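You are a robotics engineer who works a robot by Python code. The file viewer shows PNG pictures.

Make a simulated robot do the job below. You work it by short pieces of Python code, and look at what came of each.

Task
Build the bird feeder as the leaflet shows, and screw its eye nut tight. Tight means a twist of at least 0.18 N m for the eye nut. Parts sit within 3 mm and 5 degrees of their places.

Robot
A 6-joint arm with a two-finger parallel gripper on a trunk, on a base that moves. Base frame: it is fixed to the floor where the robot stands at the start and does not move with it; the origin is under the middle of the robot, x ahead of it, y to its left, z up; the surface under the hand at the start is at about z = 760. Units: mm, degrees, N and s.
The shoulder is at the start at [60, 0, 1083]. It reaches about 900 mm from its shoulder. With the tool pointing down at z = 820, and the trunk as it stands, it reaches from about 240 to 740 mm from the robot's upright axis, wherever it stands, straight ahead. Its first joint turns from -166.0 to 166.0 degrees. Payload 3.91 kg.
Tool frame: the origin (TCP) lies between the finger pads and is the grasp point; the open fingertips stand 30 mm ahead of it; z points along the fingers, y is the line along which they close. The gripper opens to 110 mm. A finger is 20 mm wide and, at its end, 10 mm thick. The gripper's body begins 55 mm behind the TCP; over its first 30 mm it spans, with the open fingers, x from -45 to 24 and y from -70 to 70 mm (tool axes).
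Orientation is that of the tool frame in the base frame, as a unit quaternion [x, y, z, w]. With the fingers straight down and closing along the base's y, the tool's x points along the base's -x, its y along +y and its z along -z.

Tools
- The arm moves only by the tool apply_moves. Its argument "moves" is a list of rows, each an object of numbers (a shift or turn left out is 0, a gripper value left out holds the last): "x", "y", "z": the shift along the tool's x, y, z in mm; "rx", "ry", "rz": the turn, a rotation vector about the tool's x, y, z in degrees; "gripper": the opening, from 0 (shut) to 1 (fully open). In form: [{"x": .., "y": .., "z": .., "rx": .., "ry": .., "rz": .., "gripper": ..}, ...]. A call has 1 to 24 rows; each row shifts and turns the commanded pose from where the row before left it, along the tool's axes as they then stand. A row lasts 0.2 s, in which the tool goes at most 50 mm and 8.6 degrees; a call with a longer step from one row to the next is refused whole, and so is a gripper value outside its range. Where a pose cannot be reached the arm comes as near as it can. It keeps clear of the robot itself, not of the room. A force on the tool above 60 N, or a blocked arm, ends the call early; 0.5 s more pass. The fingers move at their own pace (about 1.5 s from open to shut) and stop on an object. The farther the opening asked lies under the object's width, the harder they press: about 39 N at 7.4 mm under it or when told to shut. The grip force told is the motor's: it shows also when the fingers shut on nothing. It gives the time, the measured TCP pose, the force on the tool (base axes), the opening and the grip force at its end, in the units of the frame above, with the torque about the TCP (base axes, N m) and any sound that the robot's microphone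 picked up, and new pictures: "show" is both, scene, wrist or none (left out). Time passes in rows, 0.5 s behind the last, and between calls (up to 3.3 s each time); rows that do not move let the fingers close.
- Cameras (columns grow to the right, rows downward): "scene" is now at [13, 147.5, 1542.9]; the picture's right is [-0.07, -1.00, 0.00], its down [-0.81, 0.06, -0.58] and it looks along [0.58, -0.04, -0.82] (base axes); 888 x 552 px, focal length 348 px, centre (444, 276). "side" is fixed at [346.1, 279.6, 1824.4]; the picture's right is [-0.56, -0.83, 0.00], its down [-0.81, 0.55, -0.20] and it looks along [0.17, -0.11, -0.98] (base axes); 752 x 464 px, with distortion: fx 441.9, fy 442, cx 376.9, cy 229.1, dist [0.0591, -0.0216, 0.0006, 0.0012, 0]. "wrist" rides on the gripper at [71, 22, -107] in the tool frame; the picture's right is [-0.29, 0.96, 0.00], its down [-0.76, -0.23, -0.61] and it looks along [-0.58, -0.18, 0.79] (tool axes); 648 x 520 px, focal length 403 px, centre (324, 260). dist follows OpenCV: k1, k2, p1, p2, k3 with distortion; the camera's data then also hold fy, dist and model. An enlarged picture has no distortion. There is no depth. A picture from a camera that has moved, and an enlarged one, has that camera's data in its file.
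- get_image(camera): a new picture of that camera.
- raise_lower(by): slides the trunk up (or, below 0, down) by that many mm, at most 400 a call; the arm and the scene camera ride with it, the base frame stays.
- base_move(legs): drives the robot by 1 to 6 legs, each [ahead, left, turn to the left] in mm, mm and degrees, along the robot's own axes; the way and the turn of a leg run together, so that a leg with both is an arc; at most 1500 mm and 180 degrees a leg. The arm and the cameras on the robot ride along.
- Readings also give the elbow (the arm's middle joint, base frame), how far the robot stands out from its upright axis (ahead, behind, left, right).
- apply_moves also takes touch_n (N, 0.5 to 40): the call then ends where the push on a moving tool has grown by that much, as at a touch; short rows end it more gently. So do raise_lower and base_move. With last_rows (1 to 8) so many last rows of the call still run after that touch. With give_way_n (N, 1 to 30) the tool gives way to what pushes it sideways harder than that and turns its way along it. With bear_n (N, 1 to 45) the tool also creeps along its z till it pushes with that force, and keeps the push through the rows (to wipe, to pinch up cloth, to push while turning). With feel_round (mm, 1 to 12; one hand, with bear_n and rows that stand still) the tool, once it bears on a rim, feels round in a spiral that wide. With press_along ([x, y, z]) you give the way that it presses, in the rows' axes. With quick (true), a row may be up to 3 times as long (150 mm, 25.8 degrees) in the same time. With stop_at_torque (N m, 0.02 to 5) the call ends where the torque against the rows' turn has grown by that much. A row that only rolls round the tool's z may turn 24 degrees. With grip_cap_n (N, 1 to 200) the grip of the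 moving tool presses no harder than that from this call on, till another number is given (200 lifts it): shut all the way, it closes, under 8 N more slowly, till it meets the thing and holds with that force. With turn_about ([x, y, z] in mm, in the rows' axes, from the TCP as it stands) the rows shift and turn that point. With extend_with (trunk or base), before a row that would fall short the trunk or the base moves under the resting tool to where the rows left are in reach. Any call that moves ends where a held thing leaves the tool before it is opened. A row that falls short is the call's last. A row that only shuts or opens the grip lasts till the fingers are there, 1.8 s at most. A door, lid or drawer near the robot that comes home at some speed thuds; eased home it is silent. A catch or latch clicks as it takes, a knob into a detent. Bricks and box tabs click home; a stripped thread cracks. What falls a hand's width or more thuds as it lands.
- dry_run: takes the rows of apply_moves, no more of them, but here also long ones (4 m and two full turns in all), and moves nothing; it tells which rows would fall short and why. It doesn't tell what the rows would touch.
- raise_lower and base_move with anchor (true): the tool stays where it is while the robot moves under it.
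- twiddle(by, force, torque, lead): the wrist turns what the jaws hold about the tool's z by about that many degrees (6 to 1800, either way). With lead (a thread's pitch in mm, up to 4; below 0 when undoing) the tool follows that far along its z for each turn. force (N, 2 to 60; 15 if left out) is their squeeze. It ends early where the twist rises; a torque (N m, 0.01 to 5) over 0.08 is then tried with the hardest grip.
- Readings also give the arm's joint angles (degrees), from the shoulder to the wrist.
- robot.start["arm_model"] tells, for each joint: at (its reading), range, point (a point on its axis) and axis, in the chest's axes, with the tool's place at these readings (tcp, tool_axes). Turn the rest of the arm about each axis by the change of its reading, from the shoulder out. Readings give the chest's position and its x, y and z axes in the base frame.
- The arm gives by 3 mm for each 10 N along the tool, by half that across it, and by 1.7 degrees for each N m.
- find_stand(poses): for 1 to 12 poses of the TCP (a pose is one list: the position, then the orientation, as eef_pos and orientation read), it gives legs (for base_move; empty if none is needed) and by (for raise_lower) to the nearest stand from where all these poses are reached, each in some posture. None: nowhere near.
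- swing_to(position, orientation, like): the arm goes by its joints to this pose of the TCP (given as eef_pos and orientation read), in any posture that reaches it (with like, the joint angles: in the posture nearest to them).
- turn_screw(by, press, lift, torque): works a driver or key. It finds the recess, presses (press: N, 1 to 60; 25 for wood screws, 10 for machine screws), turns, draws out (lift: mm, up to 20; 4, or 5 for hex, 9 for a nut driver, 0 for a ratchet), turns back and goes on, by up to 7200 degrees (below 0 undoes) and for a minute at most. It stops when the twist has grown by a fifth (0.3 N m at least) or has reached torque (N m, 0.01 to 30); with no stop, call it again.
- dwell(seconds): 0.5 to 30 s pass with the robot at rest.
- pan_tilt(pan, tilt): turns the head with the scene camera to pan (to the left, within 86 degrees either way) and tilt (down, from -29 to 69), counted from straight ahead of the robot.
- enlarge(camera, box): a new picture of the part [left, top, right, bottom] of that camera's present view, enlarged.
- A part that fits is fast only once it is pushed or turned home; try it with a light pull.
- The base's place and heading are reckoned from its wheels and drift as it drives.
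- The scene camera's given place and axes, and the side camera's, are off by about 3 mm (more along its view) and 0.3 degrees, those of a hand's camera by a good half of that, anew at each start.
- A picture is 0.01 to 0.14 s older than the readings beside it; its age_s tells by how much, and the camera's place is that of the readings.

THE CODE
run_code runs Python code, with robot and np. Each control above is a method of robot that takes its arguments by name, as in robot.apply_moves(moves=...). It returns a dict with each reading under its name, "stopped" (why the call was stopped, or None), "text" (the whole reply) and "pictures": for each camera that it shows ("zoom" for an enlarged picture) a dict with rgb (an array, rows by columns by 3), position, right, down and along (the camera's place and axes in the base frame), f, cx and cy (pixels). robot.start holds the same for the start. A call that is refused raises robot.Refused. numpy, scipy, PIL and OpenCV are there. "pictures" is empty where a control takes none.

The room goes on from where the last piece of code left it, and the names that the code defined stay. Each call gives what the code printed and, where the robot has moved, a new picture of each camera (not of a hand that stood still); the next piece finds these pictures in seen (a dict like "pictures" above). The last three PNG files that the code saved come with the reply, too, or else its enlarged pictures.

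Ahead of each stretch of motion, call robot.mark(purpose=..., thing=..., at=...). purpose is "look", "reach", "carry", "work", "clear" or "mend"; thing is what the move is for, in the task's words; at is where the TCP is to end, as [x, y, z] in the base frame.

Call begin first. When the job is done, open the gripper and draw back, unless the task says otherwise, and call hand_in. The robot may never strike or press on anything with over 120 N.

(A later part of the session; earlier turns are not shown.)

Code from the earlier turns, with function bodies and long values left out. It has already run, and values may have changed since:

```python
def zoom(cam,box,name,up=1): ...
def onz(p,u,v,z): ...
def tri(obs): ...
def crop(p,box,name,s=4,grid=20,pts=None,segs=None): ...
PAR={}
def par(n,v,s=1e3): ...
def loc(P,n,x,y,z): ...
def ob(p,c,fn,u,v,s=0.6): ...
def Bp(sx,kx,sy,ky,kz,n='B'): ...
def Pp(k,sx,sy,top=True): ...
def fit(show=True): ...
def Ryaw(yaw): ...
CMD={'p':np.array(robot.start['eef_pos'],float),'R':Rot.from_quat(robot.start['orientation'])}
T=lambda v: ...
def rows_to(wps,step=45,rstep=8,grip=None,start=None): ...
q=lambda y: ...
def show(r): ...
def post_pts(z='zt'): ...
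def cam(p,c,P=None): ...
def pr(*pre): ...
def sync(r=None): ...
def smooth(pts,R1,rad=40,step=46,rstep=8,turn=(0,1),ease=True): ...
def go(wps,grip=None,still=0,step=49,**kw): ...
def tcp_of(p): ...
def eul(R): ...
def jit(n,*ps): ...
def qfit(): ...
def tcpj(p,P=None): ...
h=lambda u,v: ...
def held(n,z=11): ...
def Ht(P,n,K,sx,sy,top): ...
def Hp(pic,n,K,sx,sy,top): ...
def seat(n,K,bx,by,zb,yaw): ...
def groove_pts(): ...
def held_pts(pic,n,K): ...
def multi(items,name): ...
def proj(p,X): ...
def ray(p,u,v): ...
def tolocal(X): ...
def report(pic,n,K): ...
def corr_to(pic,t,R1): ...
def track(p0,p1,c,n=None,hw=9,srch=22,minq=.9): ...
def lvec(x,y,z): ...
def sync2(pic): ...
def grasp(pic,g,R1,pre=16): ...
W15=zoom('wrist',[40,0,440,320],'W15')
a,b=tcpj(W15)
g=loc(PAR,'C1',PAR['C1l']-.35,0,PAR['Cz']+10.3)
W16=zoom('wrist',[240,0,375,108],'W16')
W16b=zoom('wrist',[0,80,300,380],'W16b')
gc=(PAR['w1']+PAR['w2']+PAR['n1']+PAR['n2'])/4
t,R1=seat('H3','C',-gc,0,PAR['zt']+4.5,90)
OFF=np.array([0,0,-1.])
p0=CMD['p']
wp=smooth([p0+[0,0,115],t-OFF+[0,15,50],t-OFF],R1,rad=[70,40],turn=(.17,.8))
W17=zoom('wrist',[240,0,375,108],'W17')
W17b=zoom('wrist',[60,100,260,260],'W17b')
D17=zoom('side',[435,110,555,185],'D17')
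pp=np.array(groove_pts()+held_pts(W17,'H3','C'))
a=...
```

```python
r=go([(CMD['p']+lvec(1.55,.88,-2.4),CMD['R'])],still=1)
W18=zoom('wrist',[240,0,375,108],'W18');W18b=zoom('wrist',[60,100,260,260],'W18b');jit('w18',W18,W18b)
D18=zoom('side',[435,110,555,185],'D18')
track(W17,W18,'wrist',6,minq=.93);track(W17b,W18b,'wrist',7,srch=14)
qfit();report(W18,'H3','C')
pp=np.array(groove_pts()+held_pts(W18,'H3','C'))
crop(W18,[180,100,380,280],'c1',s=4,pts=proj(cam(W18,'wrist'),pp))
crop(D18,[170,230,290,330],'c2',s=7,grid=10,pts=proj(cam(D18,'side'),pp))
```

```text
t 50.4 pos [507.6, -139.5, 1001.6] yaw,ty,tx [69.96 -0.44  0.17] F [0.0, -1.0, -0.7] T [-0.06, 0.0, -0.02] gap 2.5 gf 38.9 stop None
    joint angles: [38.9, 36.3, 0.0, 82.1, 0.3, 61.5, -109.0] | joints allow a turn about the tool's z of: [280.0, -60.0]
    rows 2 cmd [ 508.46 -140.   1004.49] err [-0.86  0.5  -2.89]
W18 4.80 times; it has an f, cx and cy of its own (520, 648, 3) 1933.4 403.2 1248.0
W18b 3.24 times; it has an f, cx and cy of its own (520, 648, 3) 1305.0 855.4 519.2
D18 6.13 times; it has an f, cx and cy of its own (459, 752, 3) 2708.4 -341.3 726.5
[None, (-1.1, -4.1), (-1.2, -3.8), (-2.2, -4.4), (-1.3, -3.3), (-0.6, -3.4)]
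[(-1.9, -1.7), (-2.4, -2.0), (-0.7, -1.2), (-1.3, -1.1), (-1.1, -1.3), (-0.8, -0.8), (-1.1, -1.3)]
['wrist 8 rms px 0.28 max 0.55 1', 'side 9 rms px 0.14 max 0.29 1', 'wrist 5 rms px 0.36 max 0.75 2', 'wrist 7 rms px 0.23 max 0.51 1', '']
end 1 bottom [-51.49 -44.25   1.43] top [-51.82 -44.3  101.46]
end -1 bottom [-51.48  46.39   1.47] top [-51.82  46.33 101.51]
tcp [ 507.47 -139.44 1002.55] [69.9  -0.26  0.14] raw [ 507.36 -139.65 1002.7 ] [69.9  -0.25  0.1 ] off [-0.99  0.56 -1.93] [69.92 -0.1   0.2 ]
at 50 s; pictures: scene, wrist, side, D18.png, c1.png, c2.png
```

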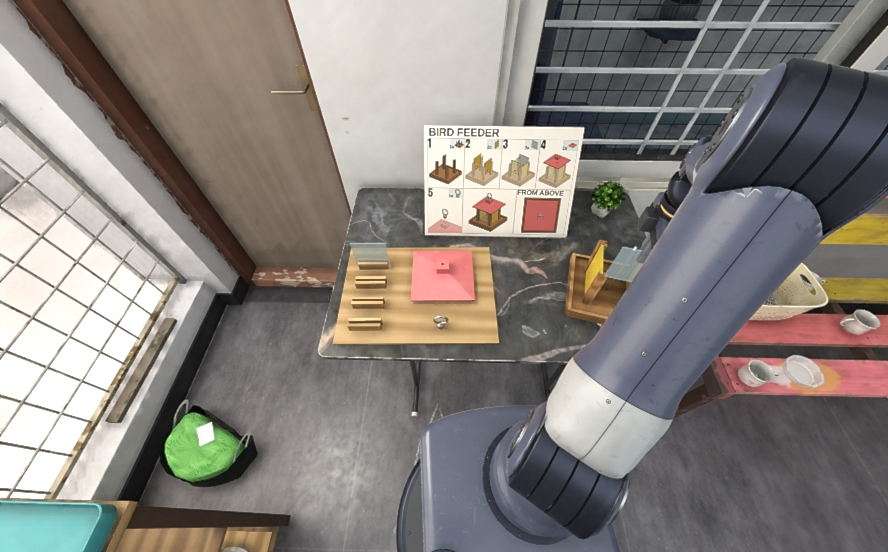

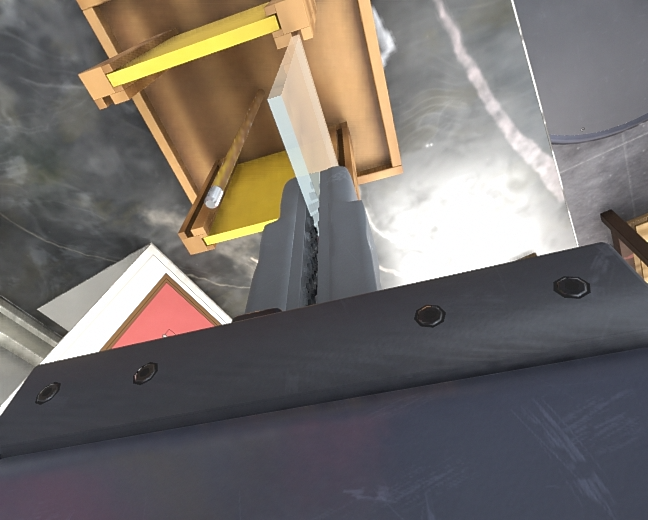

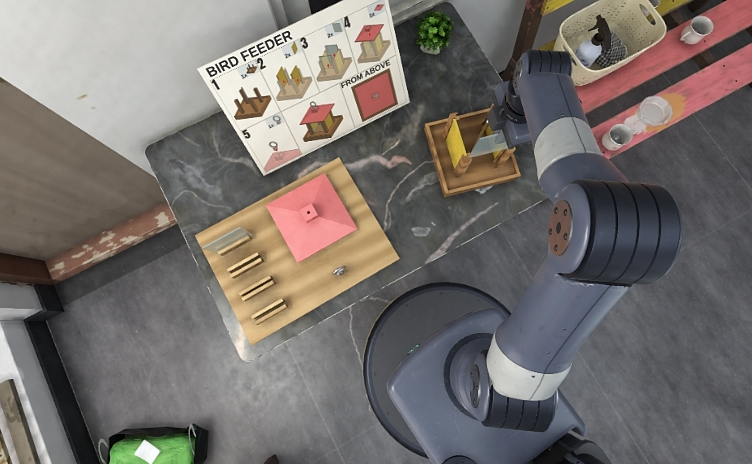

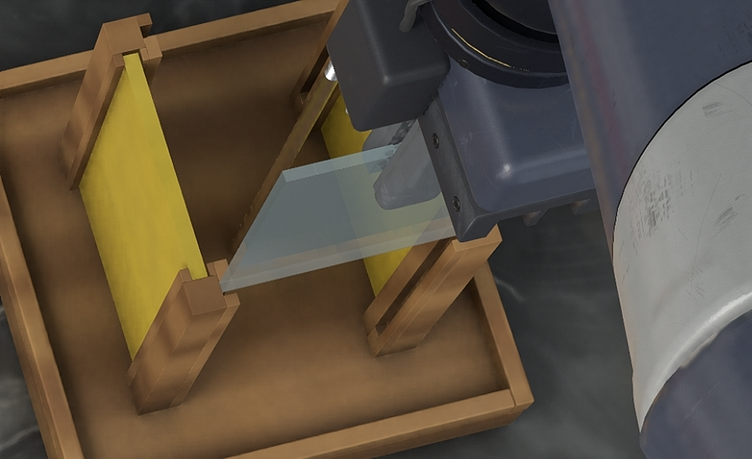

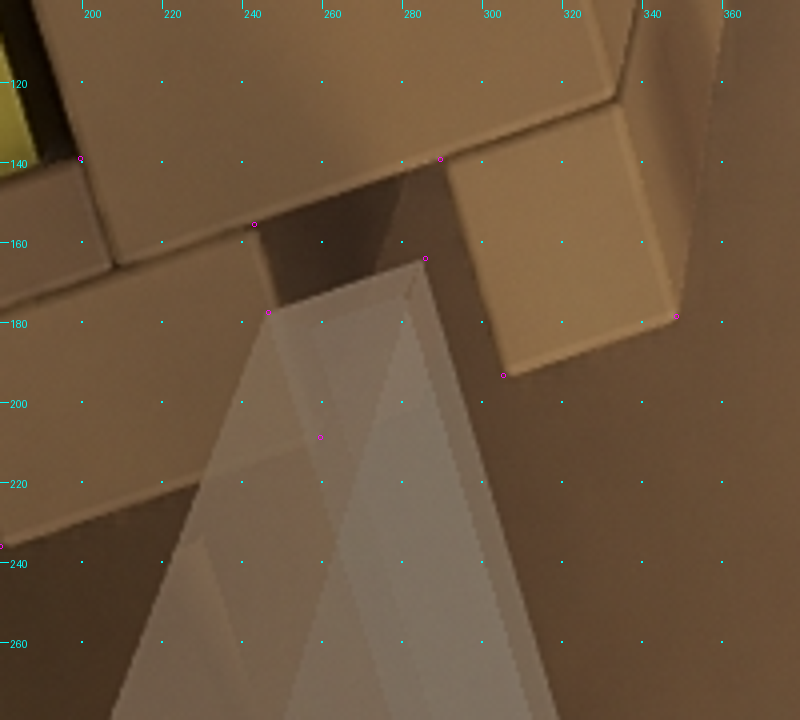

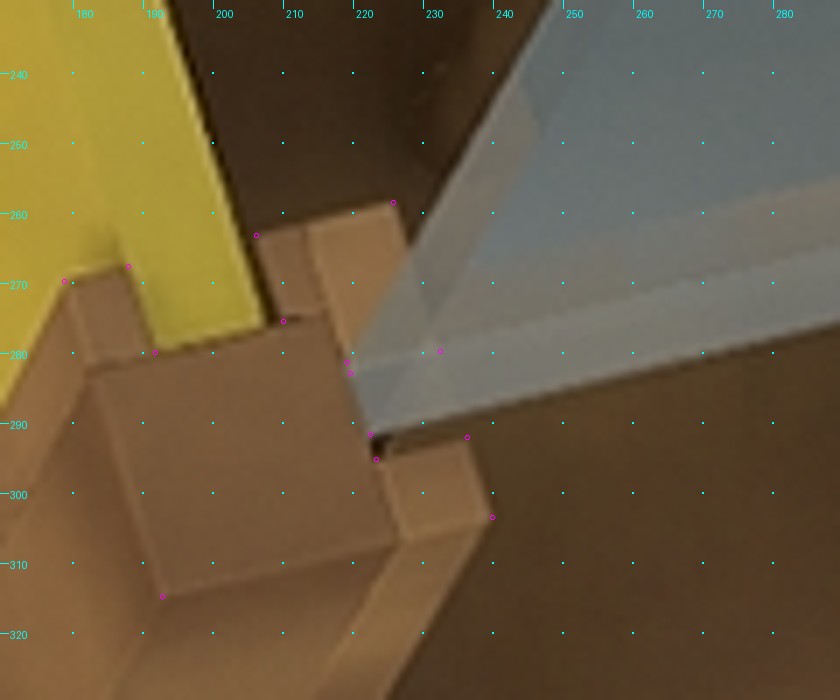

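```python
r=go([(CMD['p']+lvec(-.5,-1.07,0)*.5,CMD['R'])],still=1)
W19=zoom('wrist',[240,0,375,108],'W19');W19b=zoom('wrist',[60,100,260,260],'W19b');jit('w19',W19,W19b)
D19=zoom('side',[435,110,555,185],'D19')
track(W17,W19,'wrist',6,minq=.93);track(W17b,W19b,'wrist',7,srch=14)
qfit();report(W19,'H3','C')
pp=np.array(groove_pts()+held_pts(W19,'H3','C'))
crop(W19,[180,100,380,280],'c1',s=4,pts=proj(cam(W19,'wrist'),pp))
crop(D19,[170,230,290,330],'c2',s=7,grid=10,pts=proj(cam(D19,'side'),pp))
```

```text
t 50.9 pos [507.1, -139.6, 1001.9] yaw,ty,tx [69.96 -0.38  0.26] F [0.1, 0.1, -0.8] T [-0.04, 0.02, 0.02] gap 2.5 gf 39.2 stop None
    joint angles: [39.0, 36.2, 0.0, 82.1, 0.4, 61.6, -109.1] | joints allow a turn about the tool's z of: [280.0, -60.0]
    rows 2 cmd [ 508.04 -140.42 1004.49] err [-0.94  0.82 -2.59]
W19 4.80 times; it has an f, cx and cy of its own (520, 648, 3) 1933.4 403.2 1248.0
W19b 3.24 times; it has an f, cx and cy of its own (520, 648, 3) 1305.0 855.4 519.2
D19 6.13 times; it has an f, cx and cy of its own (459, 752, 3) 2708.4 -341.3 726.5
[(-0.4, -3.5), (0.5, -3.1), (-0.7, -2.1), (-1.1, -3.1), (-1.1, -1.9), (-0.1, -1.8)]
[(-1.4, -0.9), (-1.8, -1.1), (-0.3, -0.8), (-0.9, -0.8), (-0.7, -0.8), (-0.5, -0.5), (-0.8, -0.9)]
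['wrist 5 rms px 0.34 max 0.73 2', 'wrist 7 rms px 0.22 max 0.48 1', 'wrist 6 rms px 0.55 max 1.13 1', 'wrist 7 rms px 0.27 max 0.51 1', '']
end 1 bottom [-51.98 -44.32   1.61] top [-52.27 -44.5  101.65]
end -1 bottom [-51.98  46.32   1.77] top [-52.27  46.14 101.81]
tcp [ 506.97 -139.5  1002.82] [69.9  -0.25  0.21] raw [ 506.87 -139.62 1002.98] [69.89 -0.25  0.18] off [-1.08  0.93 -1.67] [69.92 -0.1   0.2 ]
at 51 s; pictures: scene, wrist, side, D19.png, c1.png, c2.png
```

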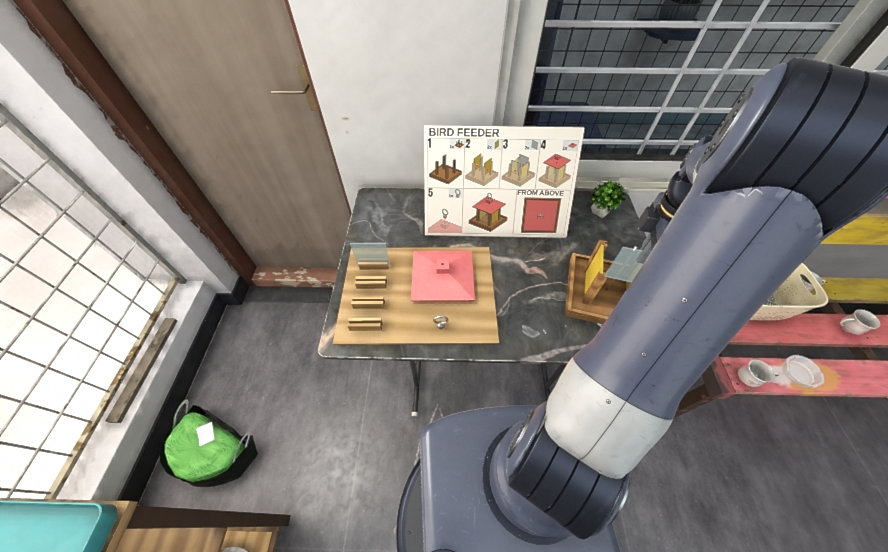

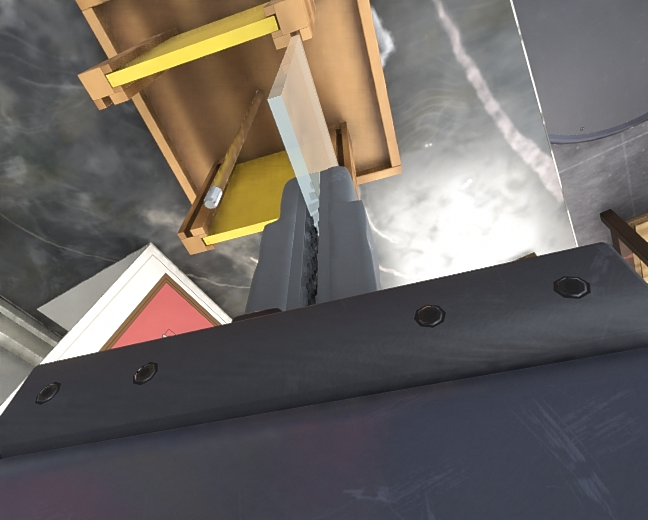

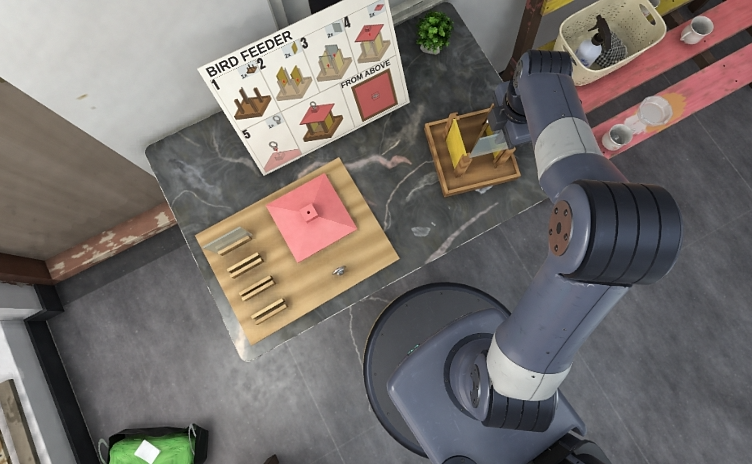

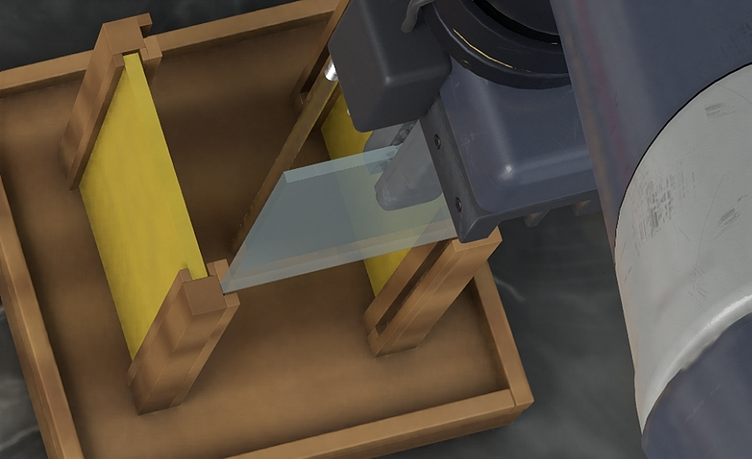

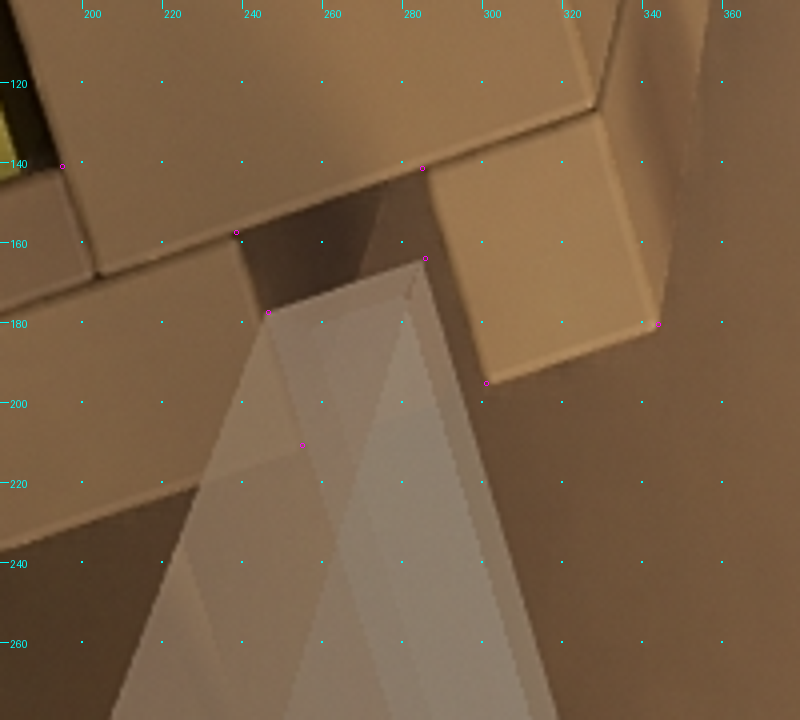

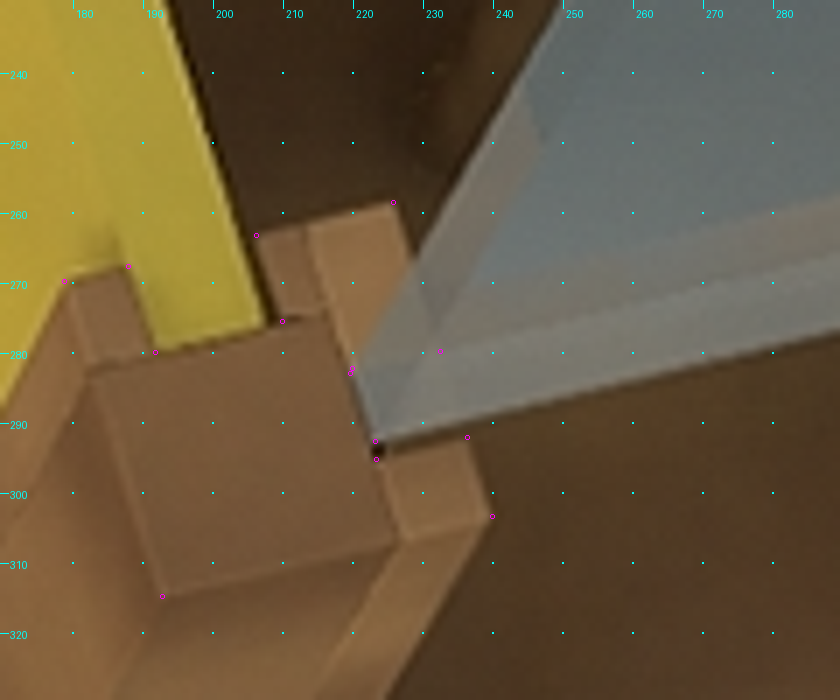

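```python
p0=CMD['p'].copy();R_=CMD['R']
r=go([(p0+lvec(0,-.95,-.2),R_),(p0+lvec(0.03,-.95,-1.2),R_),(p0+lvec(.1,-.97,-3),R_),(p0+lvec(.2,-1,-6),R_),(p0+lvec(.3,-1,-12),R_)],touch_n=3.5)
W20=zoom('wrist',[240,0,375,108],'W20');W20b=zoom('wrist',[60,100,260,260],'W20b');jit('w20',W20,W20b)
D20=zoom('side',[435,110,555,185],'D20')
track(W17,W20,'wrist',6,minq=.93);track(W17b,W20b,'wrist',7,srch=14)
qfit();report(W20,'H3','C')
pp=np.array(groove_pts()+held_pts(W20,'H3','C'))
crop(W20,[180,100,380,280],'c1',s=4,pts=proj(cam(W20,'wrist'),pp))
crop(D20,[170,230,290,330],'c2',s=7,grid=10,pts=proj(cam(D20,'side'),pp))
```

```text
t 52.3 pos [507.8, -140.7, 989.7] yaw,ty,tx [70.05 -0.06  0.32] F [-0.1, 0.9, -0.3] T [0.04, 0.1, -0.03] gap 2.5 gf 39.2 stop None
    joint angles: [39.1, 37.5, 0.0, 82.2, 0.3, 60.4, -109.2] | joints allow a turn about the tool's z of: [280.0, -60.0]
    rows 5 cmd [ 507.98 -141.46  992.49] err [-0.18  0.76 -2.79]
W20 4.80 times; it has an f, cx and cy of its own (520, 648, 3) 1933.4 403.2 1248.0
W20b 3.24 times; it has an f, cx and cy of its own (520, 648, 3) 1305.0 855.4 519.2
D20 6.13 times; it has an f, cx and cy of its own (459, 752, 3) 2708.4 -341.3 726.5
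[(-7.0, -6.1), (-6.7, -4.7), (-7.2, -4.3), (-7.4, -5.3), (-7.2, -4.0), (-6.0, -4.4)]
[(-4.7, -2.4), (-5.4, -2.6), None, (-3.8, -2.1), (-3.6, -2.1)]
['wrist 6 rms px 0.53 max 1.13 1', 'wrist 7 rms px 0.27 max 0.52 2', 'wrist 6 rms px 0.49 max 0.99 0', 'wrist 4 rms px 0.24 max 0.42 1', '']
end 1 bottom [-51.54 -46.04  -9.51] top [-51.3  -46.28  90.53]
end -1 bottom [-51.49  44.6   -9.29] top [-51.25  44.36  90.75]
tcp [ 507.39 -141.64  991.73] [69.87  0.02  0.34] raw [ 507.61 -142.13  991.69] [69.85  0.02  0.29] off [-0.59 -0.18 -0.76] [69.92 -0.1   0.2 ]
at 52 s; pictures: scene, wrist, side, D20.png, c1.png, c2.png
```

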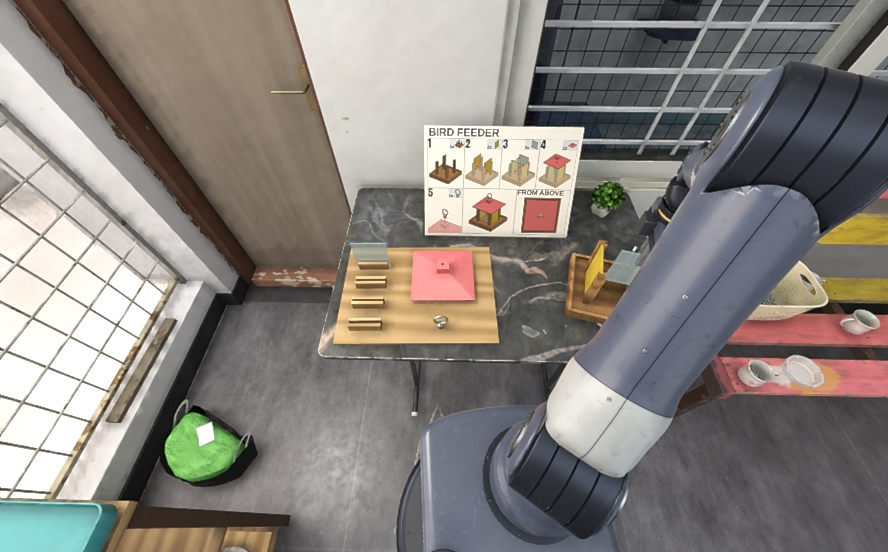

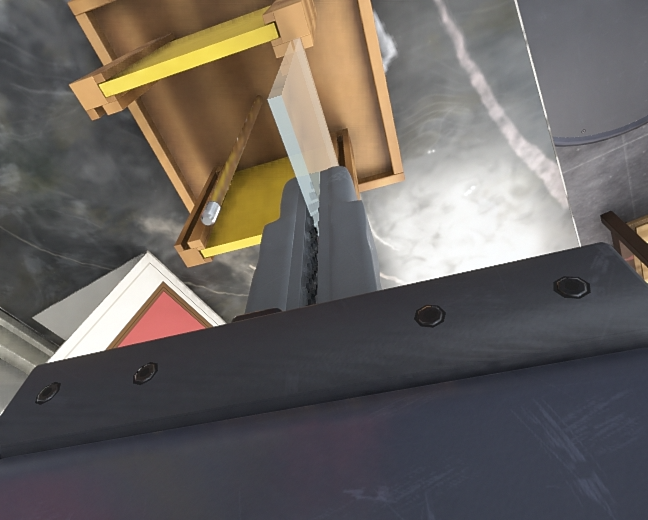

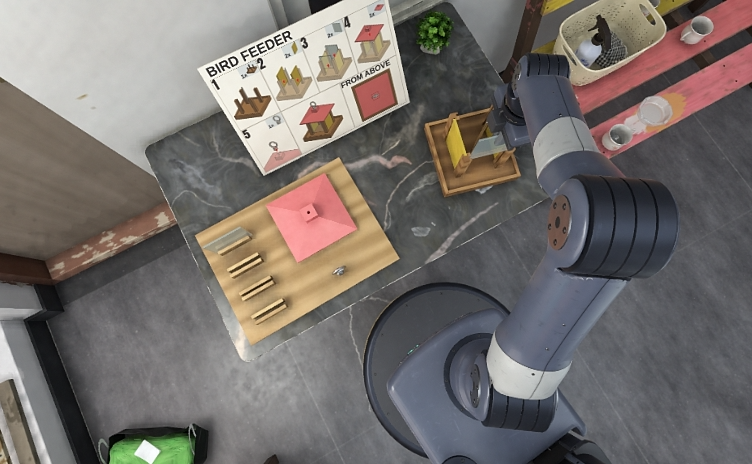

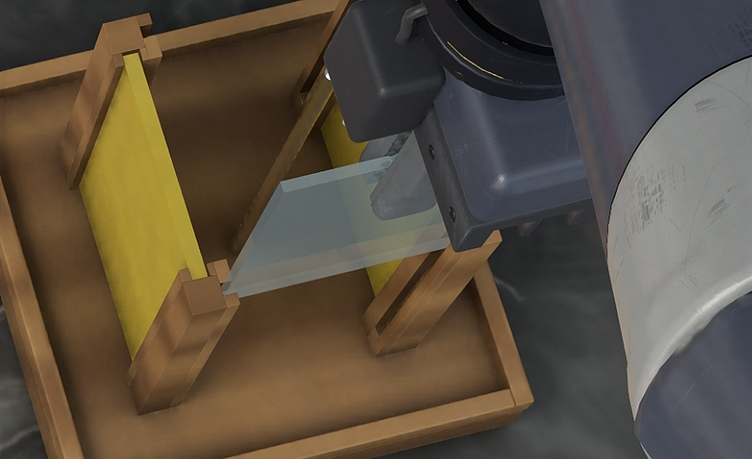

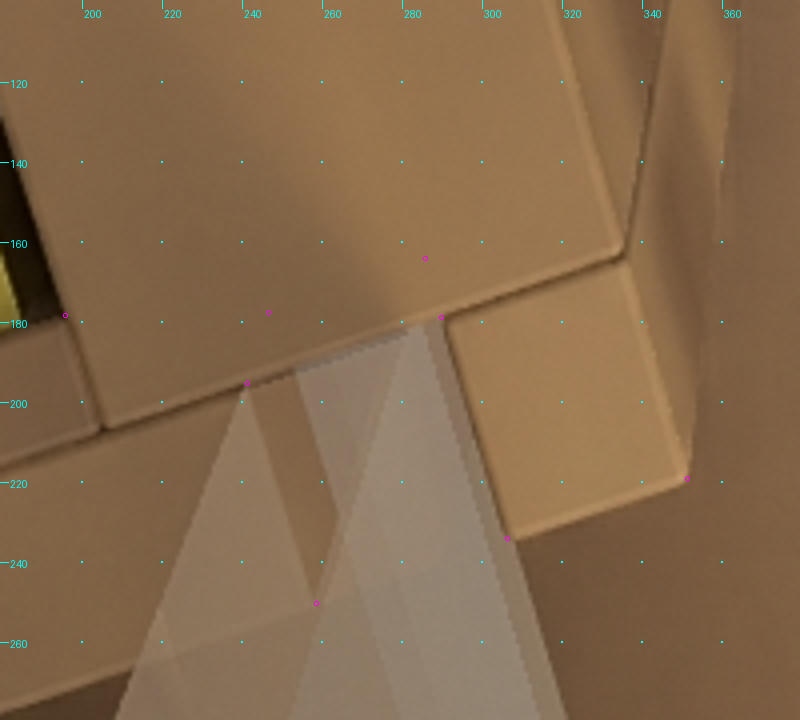

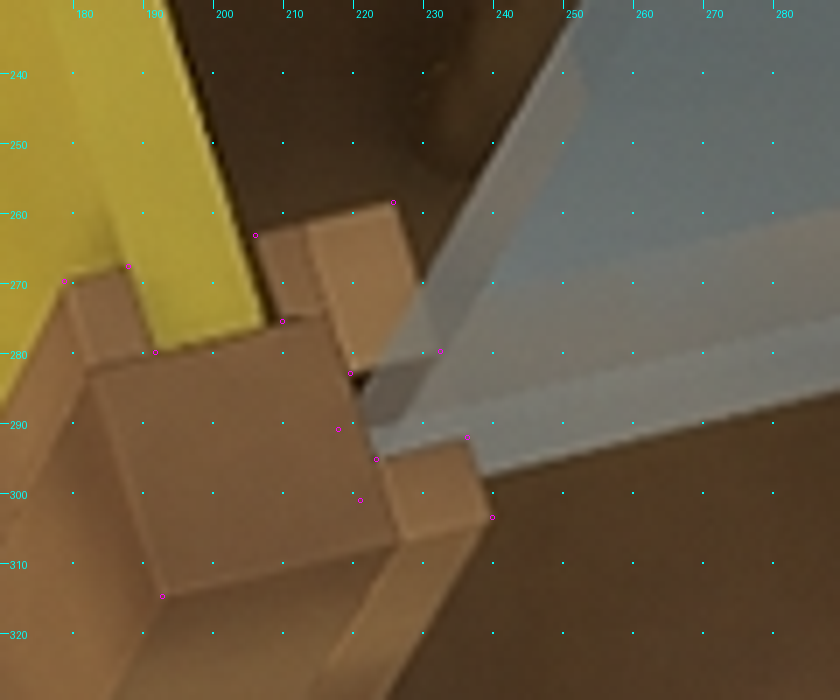

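```python
p0=CMD['p'].copy();R_=CMD['R'];dz=-91.4
r=go([(p0+lvec(-.5,.5,-20),R_),(p0+lvec(-.6,.7,dz+3),R_),(p0+lvec(-.6,.7,dz+1),R_),(p0+lvec(-.6,.7,dz-1),R_),(p0+lvec(-.6,.7,dz-2.5),R_)],touch_n=6,step=25)
W21=zoom('wrist',[160,0,480,256],'W21',up=1.5)
```

```text
t 57.1 pos [506.6, -142.0, 900.7] yaw,ty,tx [70.05 -0.12  0.23] F [-2.2, 1.6, 2.1] T [-0.04, 0.12, 0.01] gap 2.5 gf 38.6 stop stopped in row 7: the force on the tool changed by as much as was asked; the commanded pose now lies on the row's line, as far along as the tool got
    joint angles: [39.0, 46.9, 0.0, 85.3, 0.3, 47.8, -109.1] | joints allow a turn about the tool's z of: [280.0, -60.0] | stopped in row 7: the force on the tool changed by as much as was asked; the commanded pose now lies on the row's line, as far along as the tool got
    rows 7 cmd [ 507.66 -140.6   898.59] err [-1.06 -1.4   2.11]
W21 2.03 times; it has an f, cx and cy of its own (520, 648, 3) 815.7 332.1 526.5
at 57 s; pictures: scene, wrist, side, W21.png
```

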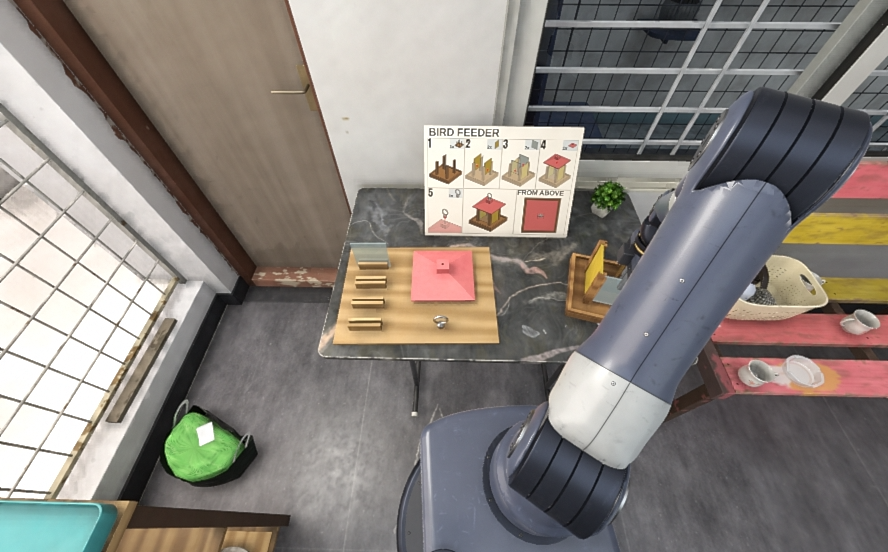

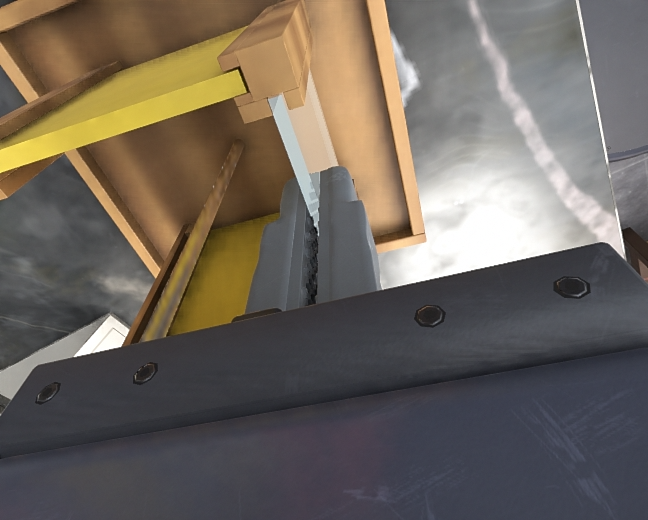

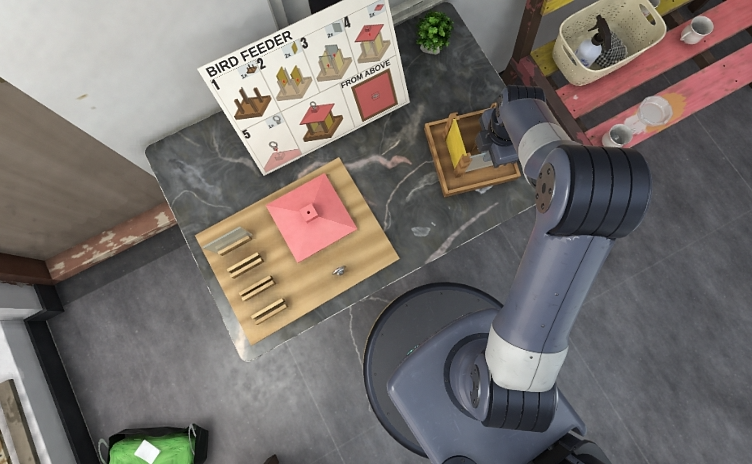

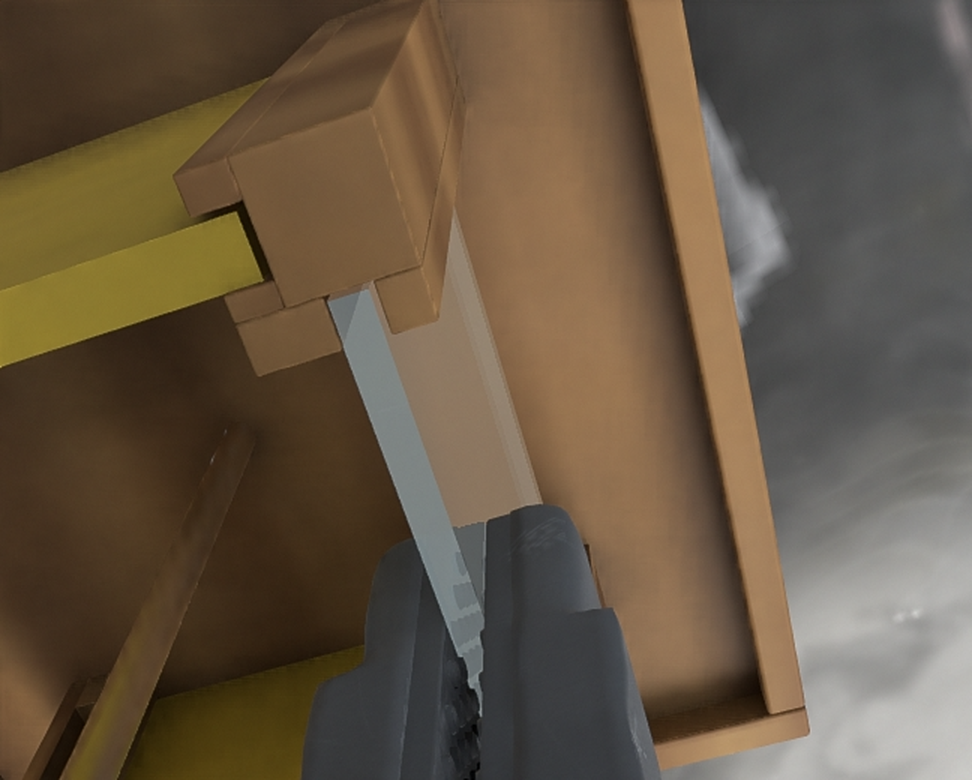

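```python
sync2(W21)
p0=CMD['p'].copy()
robot.mark(purpose='clear',thing='first clear pane',at=[float(p0[0]),float(p0[1]),960.])
show(robot.apply_moves(moves=[dict(gripper=24/110)]))
tgt=loc(PAR,'C2',PAR['C2l']-.35,0,PAR['Cz']+30+12)
robot.mark(purpose='reach',thing='second clear pane',at=[float(tgt[0]),float(tgt[1]),879.])
wp=smooth([p0+[0,0,90],tgt+[-4,-15,50],tgt],Ryaw(86),rad=[40,45],turn=(.15,.9))
r=go(wp,still=1)
W22=zoom('wrist',[160,0,510,280],'W22');jit('w22',W22)
pp=[Pp(k,*c)(PAR) for k in ('C2',) for c in [(1,1),(-1,1),(-1,-1),(1,-1),(1,-1,False),(-1,-1,False)]]
S22=zoom('scene',[535,232,690,336],'S22');jit('s22',S22)
D22=zoom('side',[425,95,535,178],'D22')
crop(S22,[180,30,690,540],'c2',s=2,pts=proj(cam(S22,'scene'),np.array(groove_pts())))
crop(D22,[120,10,660,420],'c3',s=2.2,pts=proj(cam(D22,'side'),np.array(groove_pts())))
crop(W22,[150,0,450,520],'c1',s=2.5,pts=proj(cam(W22,'wrist'),np.array(pp)))
```

```text
sync [ 507.47 -141.15  900.86] [69.95 -0.06  0.2 ]
t 57.8 pos [508.2, -141.6, 899.9] yaw,ty,tx [70.05 -0.03  0.16] F [1.1, -0.3, 1.3] T [-0.03, 0.01, 0.0] gap 23.8 gf 0.1 stop None
    mean force: [-0.35, 0.61, 0.82] | joint angles: [38.9, 47.1, 0.0, 85.0, 0.2, 47.9, -109.0] | joints allow a turn about the tool's z of: [280.0, -60.0]
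t 62.4 pos [687.0, 451.0, 907.9] yaw,ty,tx [85.95 -0.15 -0.33] F [0.6, -0.4, -0.7] T [0.02, 0.01, 0.02] gap 23.8 gf 0.0 stop None
    joint angles: [-28.2, 65.3, 0.0, 45.6, -0.3, 69.0, -57.6] | joints allow a turn about the tool's z of: [230.0, -110.0]
    rows 19 cmd [686.92 452.48 909.42] err [ 0.08 -1.48 -1.52]
W22 1.85 times; it has an f, cx and cy of its own (520, 648, 3) 745.7 303.6 481.4
S22 5.31 times; it has an f, cx and cy of its own (552, 888, 3) 1849.1 -450.3 233.5
D22 5.55 times; it has an f, cx and cy of its own (459, 752, 3) 2452.4 -191.6 740.0
at 62 s; pictures: scene, wrist, side, c2.png, c3.png, c1.png
```

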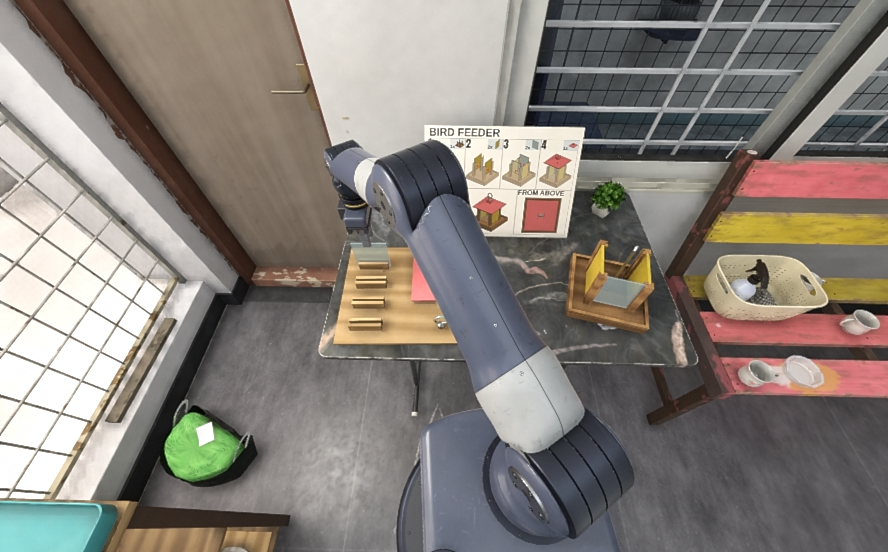

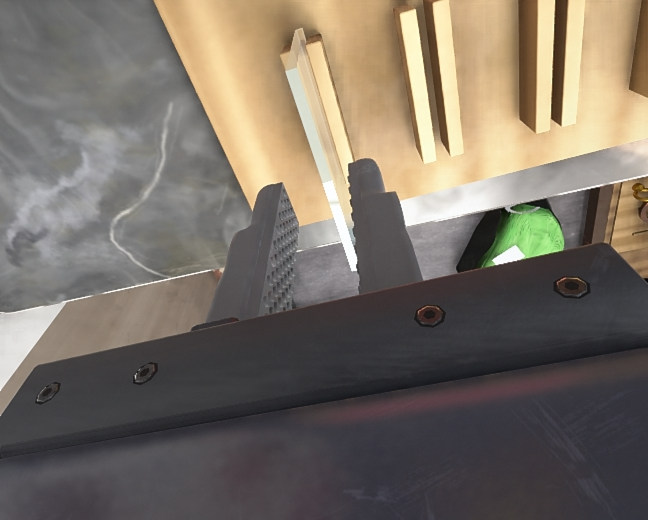

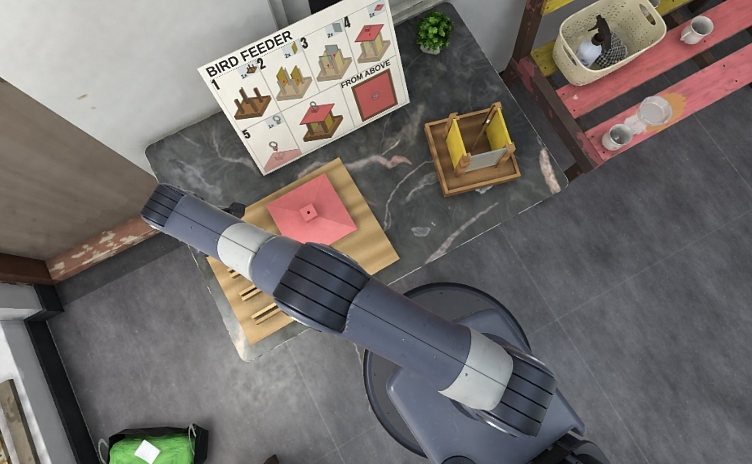

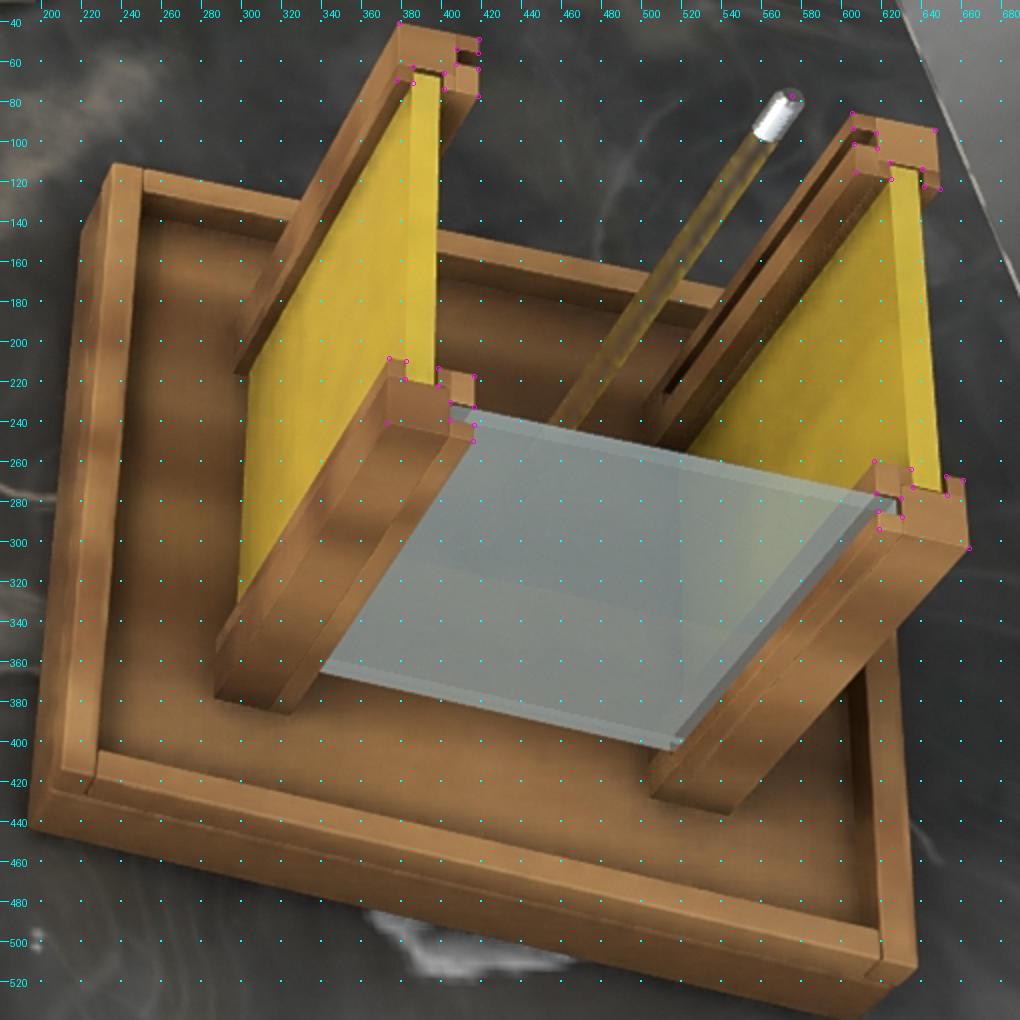

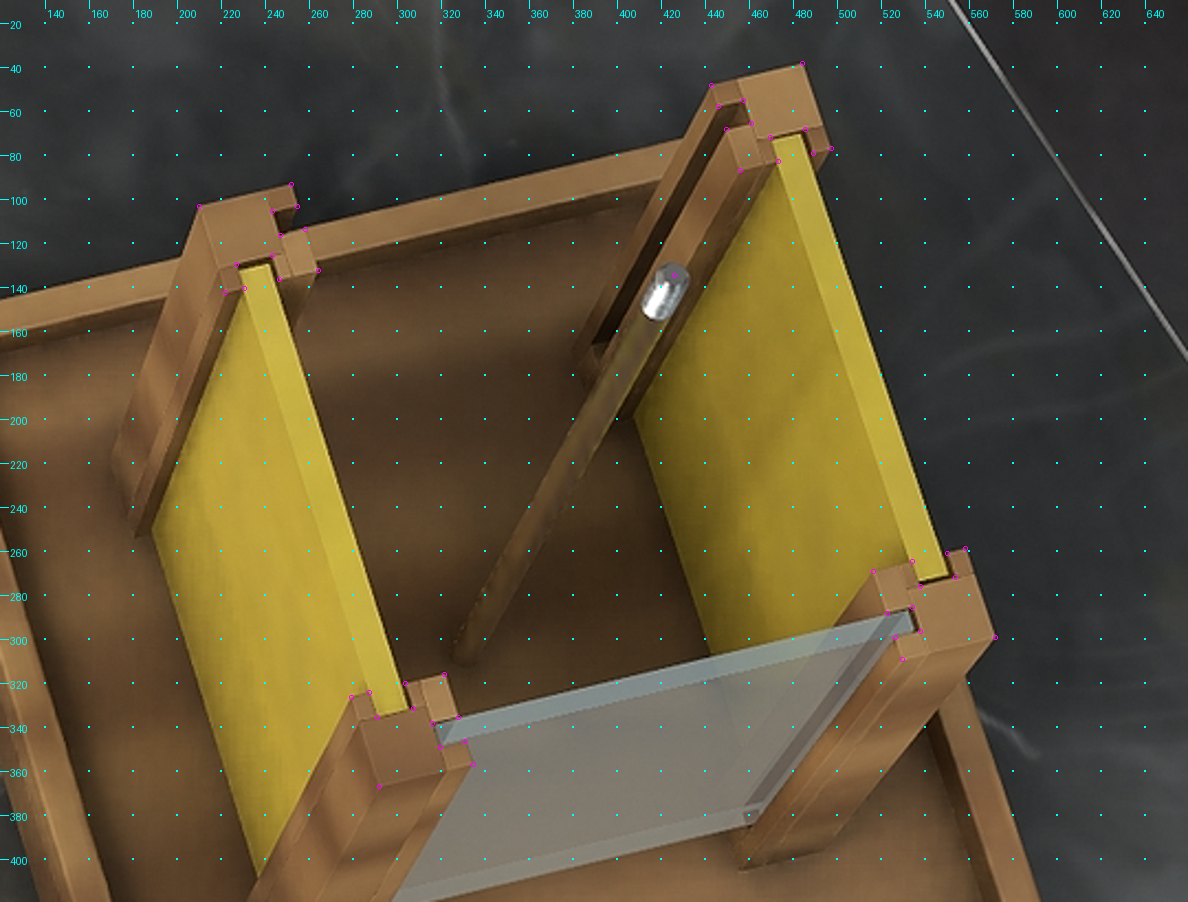

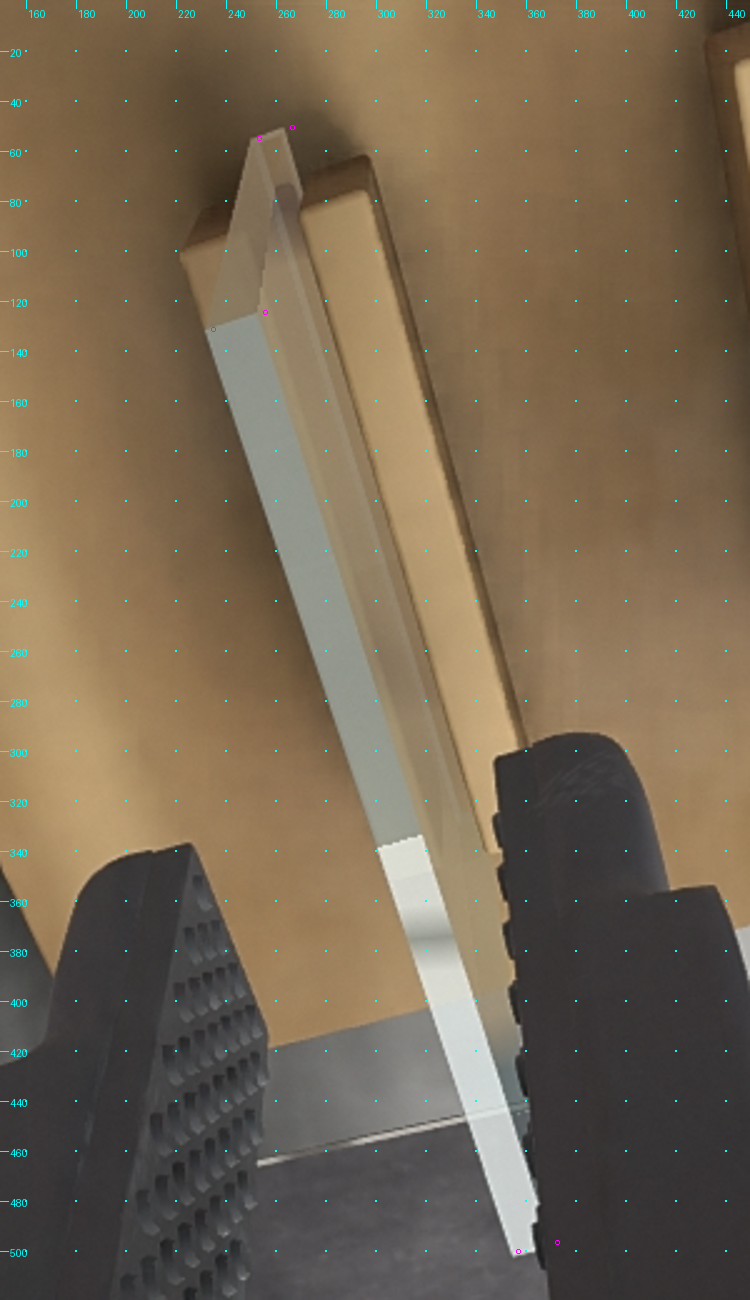

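```python
for k,c,u in [('C2',(1,-1),(231.3,131.3)),('C2',(-1,-1),(252.5,124.3)),('C2',(1,1),(354.7,502)),('C2',(1,-1,False),(250,54.7)),('C2',(-1,-1,False),(263,50))]: ob(W22,'wrist',Pp(k,*c),*u)
qfit();a,b=tcpj(W22);print(a,eul(b),a-CMD['p'])
g=loc(PAR,'C2',PAR['C2l']-.35,0,PAR['Cz']+10.8);print(g)
robot.mark(purpose='reach',thing='second clear pane',at=[float(v) for v in g])
grasp(W22,g,Ryaw(90+PAR['C2a']))
W23=zoom('wrist',[240,0,375,108],'W23');jit('w23',W23)
held('H4',9.8);print(tcp_of(W23)[0])
pp=np.array(held_pts(W23,'H4','C'))
crop(W23,[80,60,420,520],'c1',s=2.5,pts=proj(cam(W23,'wrist'),pp))
```

```text
['wrist 7 rms px 0.27 max 0.52 2', 'wrist 6 rms px 0.49 max 0.99 0', 'wrist 4 rms px 0.24 max 0.41 1', 'wrist 5 rms px 0.22 max 0.44 4', '']
[686.61 451.28 908.47] [85.83 -0.14 -0.28] [-0.31 -1.21 -0.95]
[687.14 452.4  878.41]
t 63.9 pos [688.4, 453.4, 879.0] yaw,ty,tx [86.03 -0.08 -0.08] F [-0.3, -0.2, -0.7] T [0.02, -0.02, 0.0] gap 2.8 gf 39.3 stop None
    mean force: [0.06, -0.08, 0.19] | joint angles: [-28.1, 68.2, 0.0, 45.2, 0.0, 66.6, -57.8] | joints allow a turn about the tool's z of: [230.0, -110.0]
[687.46 453.61 879.36]
W23 4.80 times; it has an f, cx and cy of its own (520, 648, 3) 1933.4 403.2 1248.0
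[689.4  452.46 880.49]
at 64 s; pictures: scene, wrist, side, W23.png, c1.png
```

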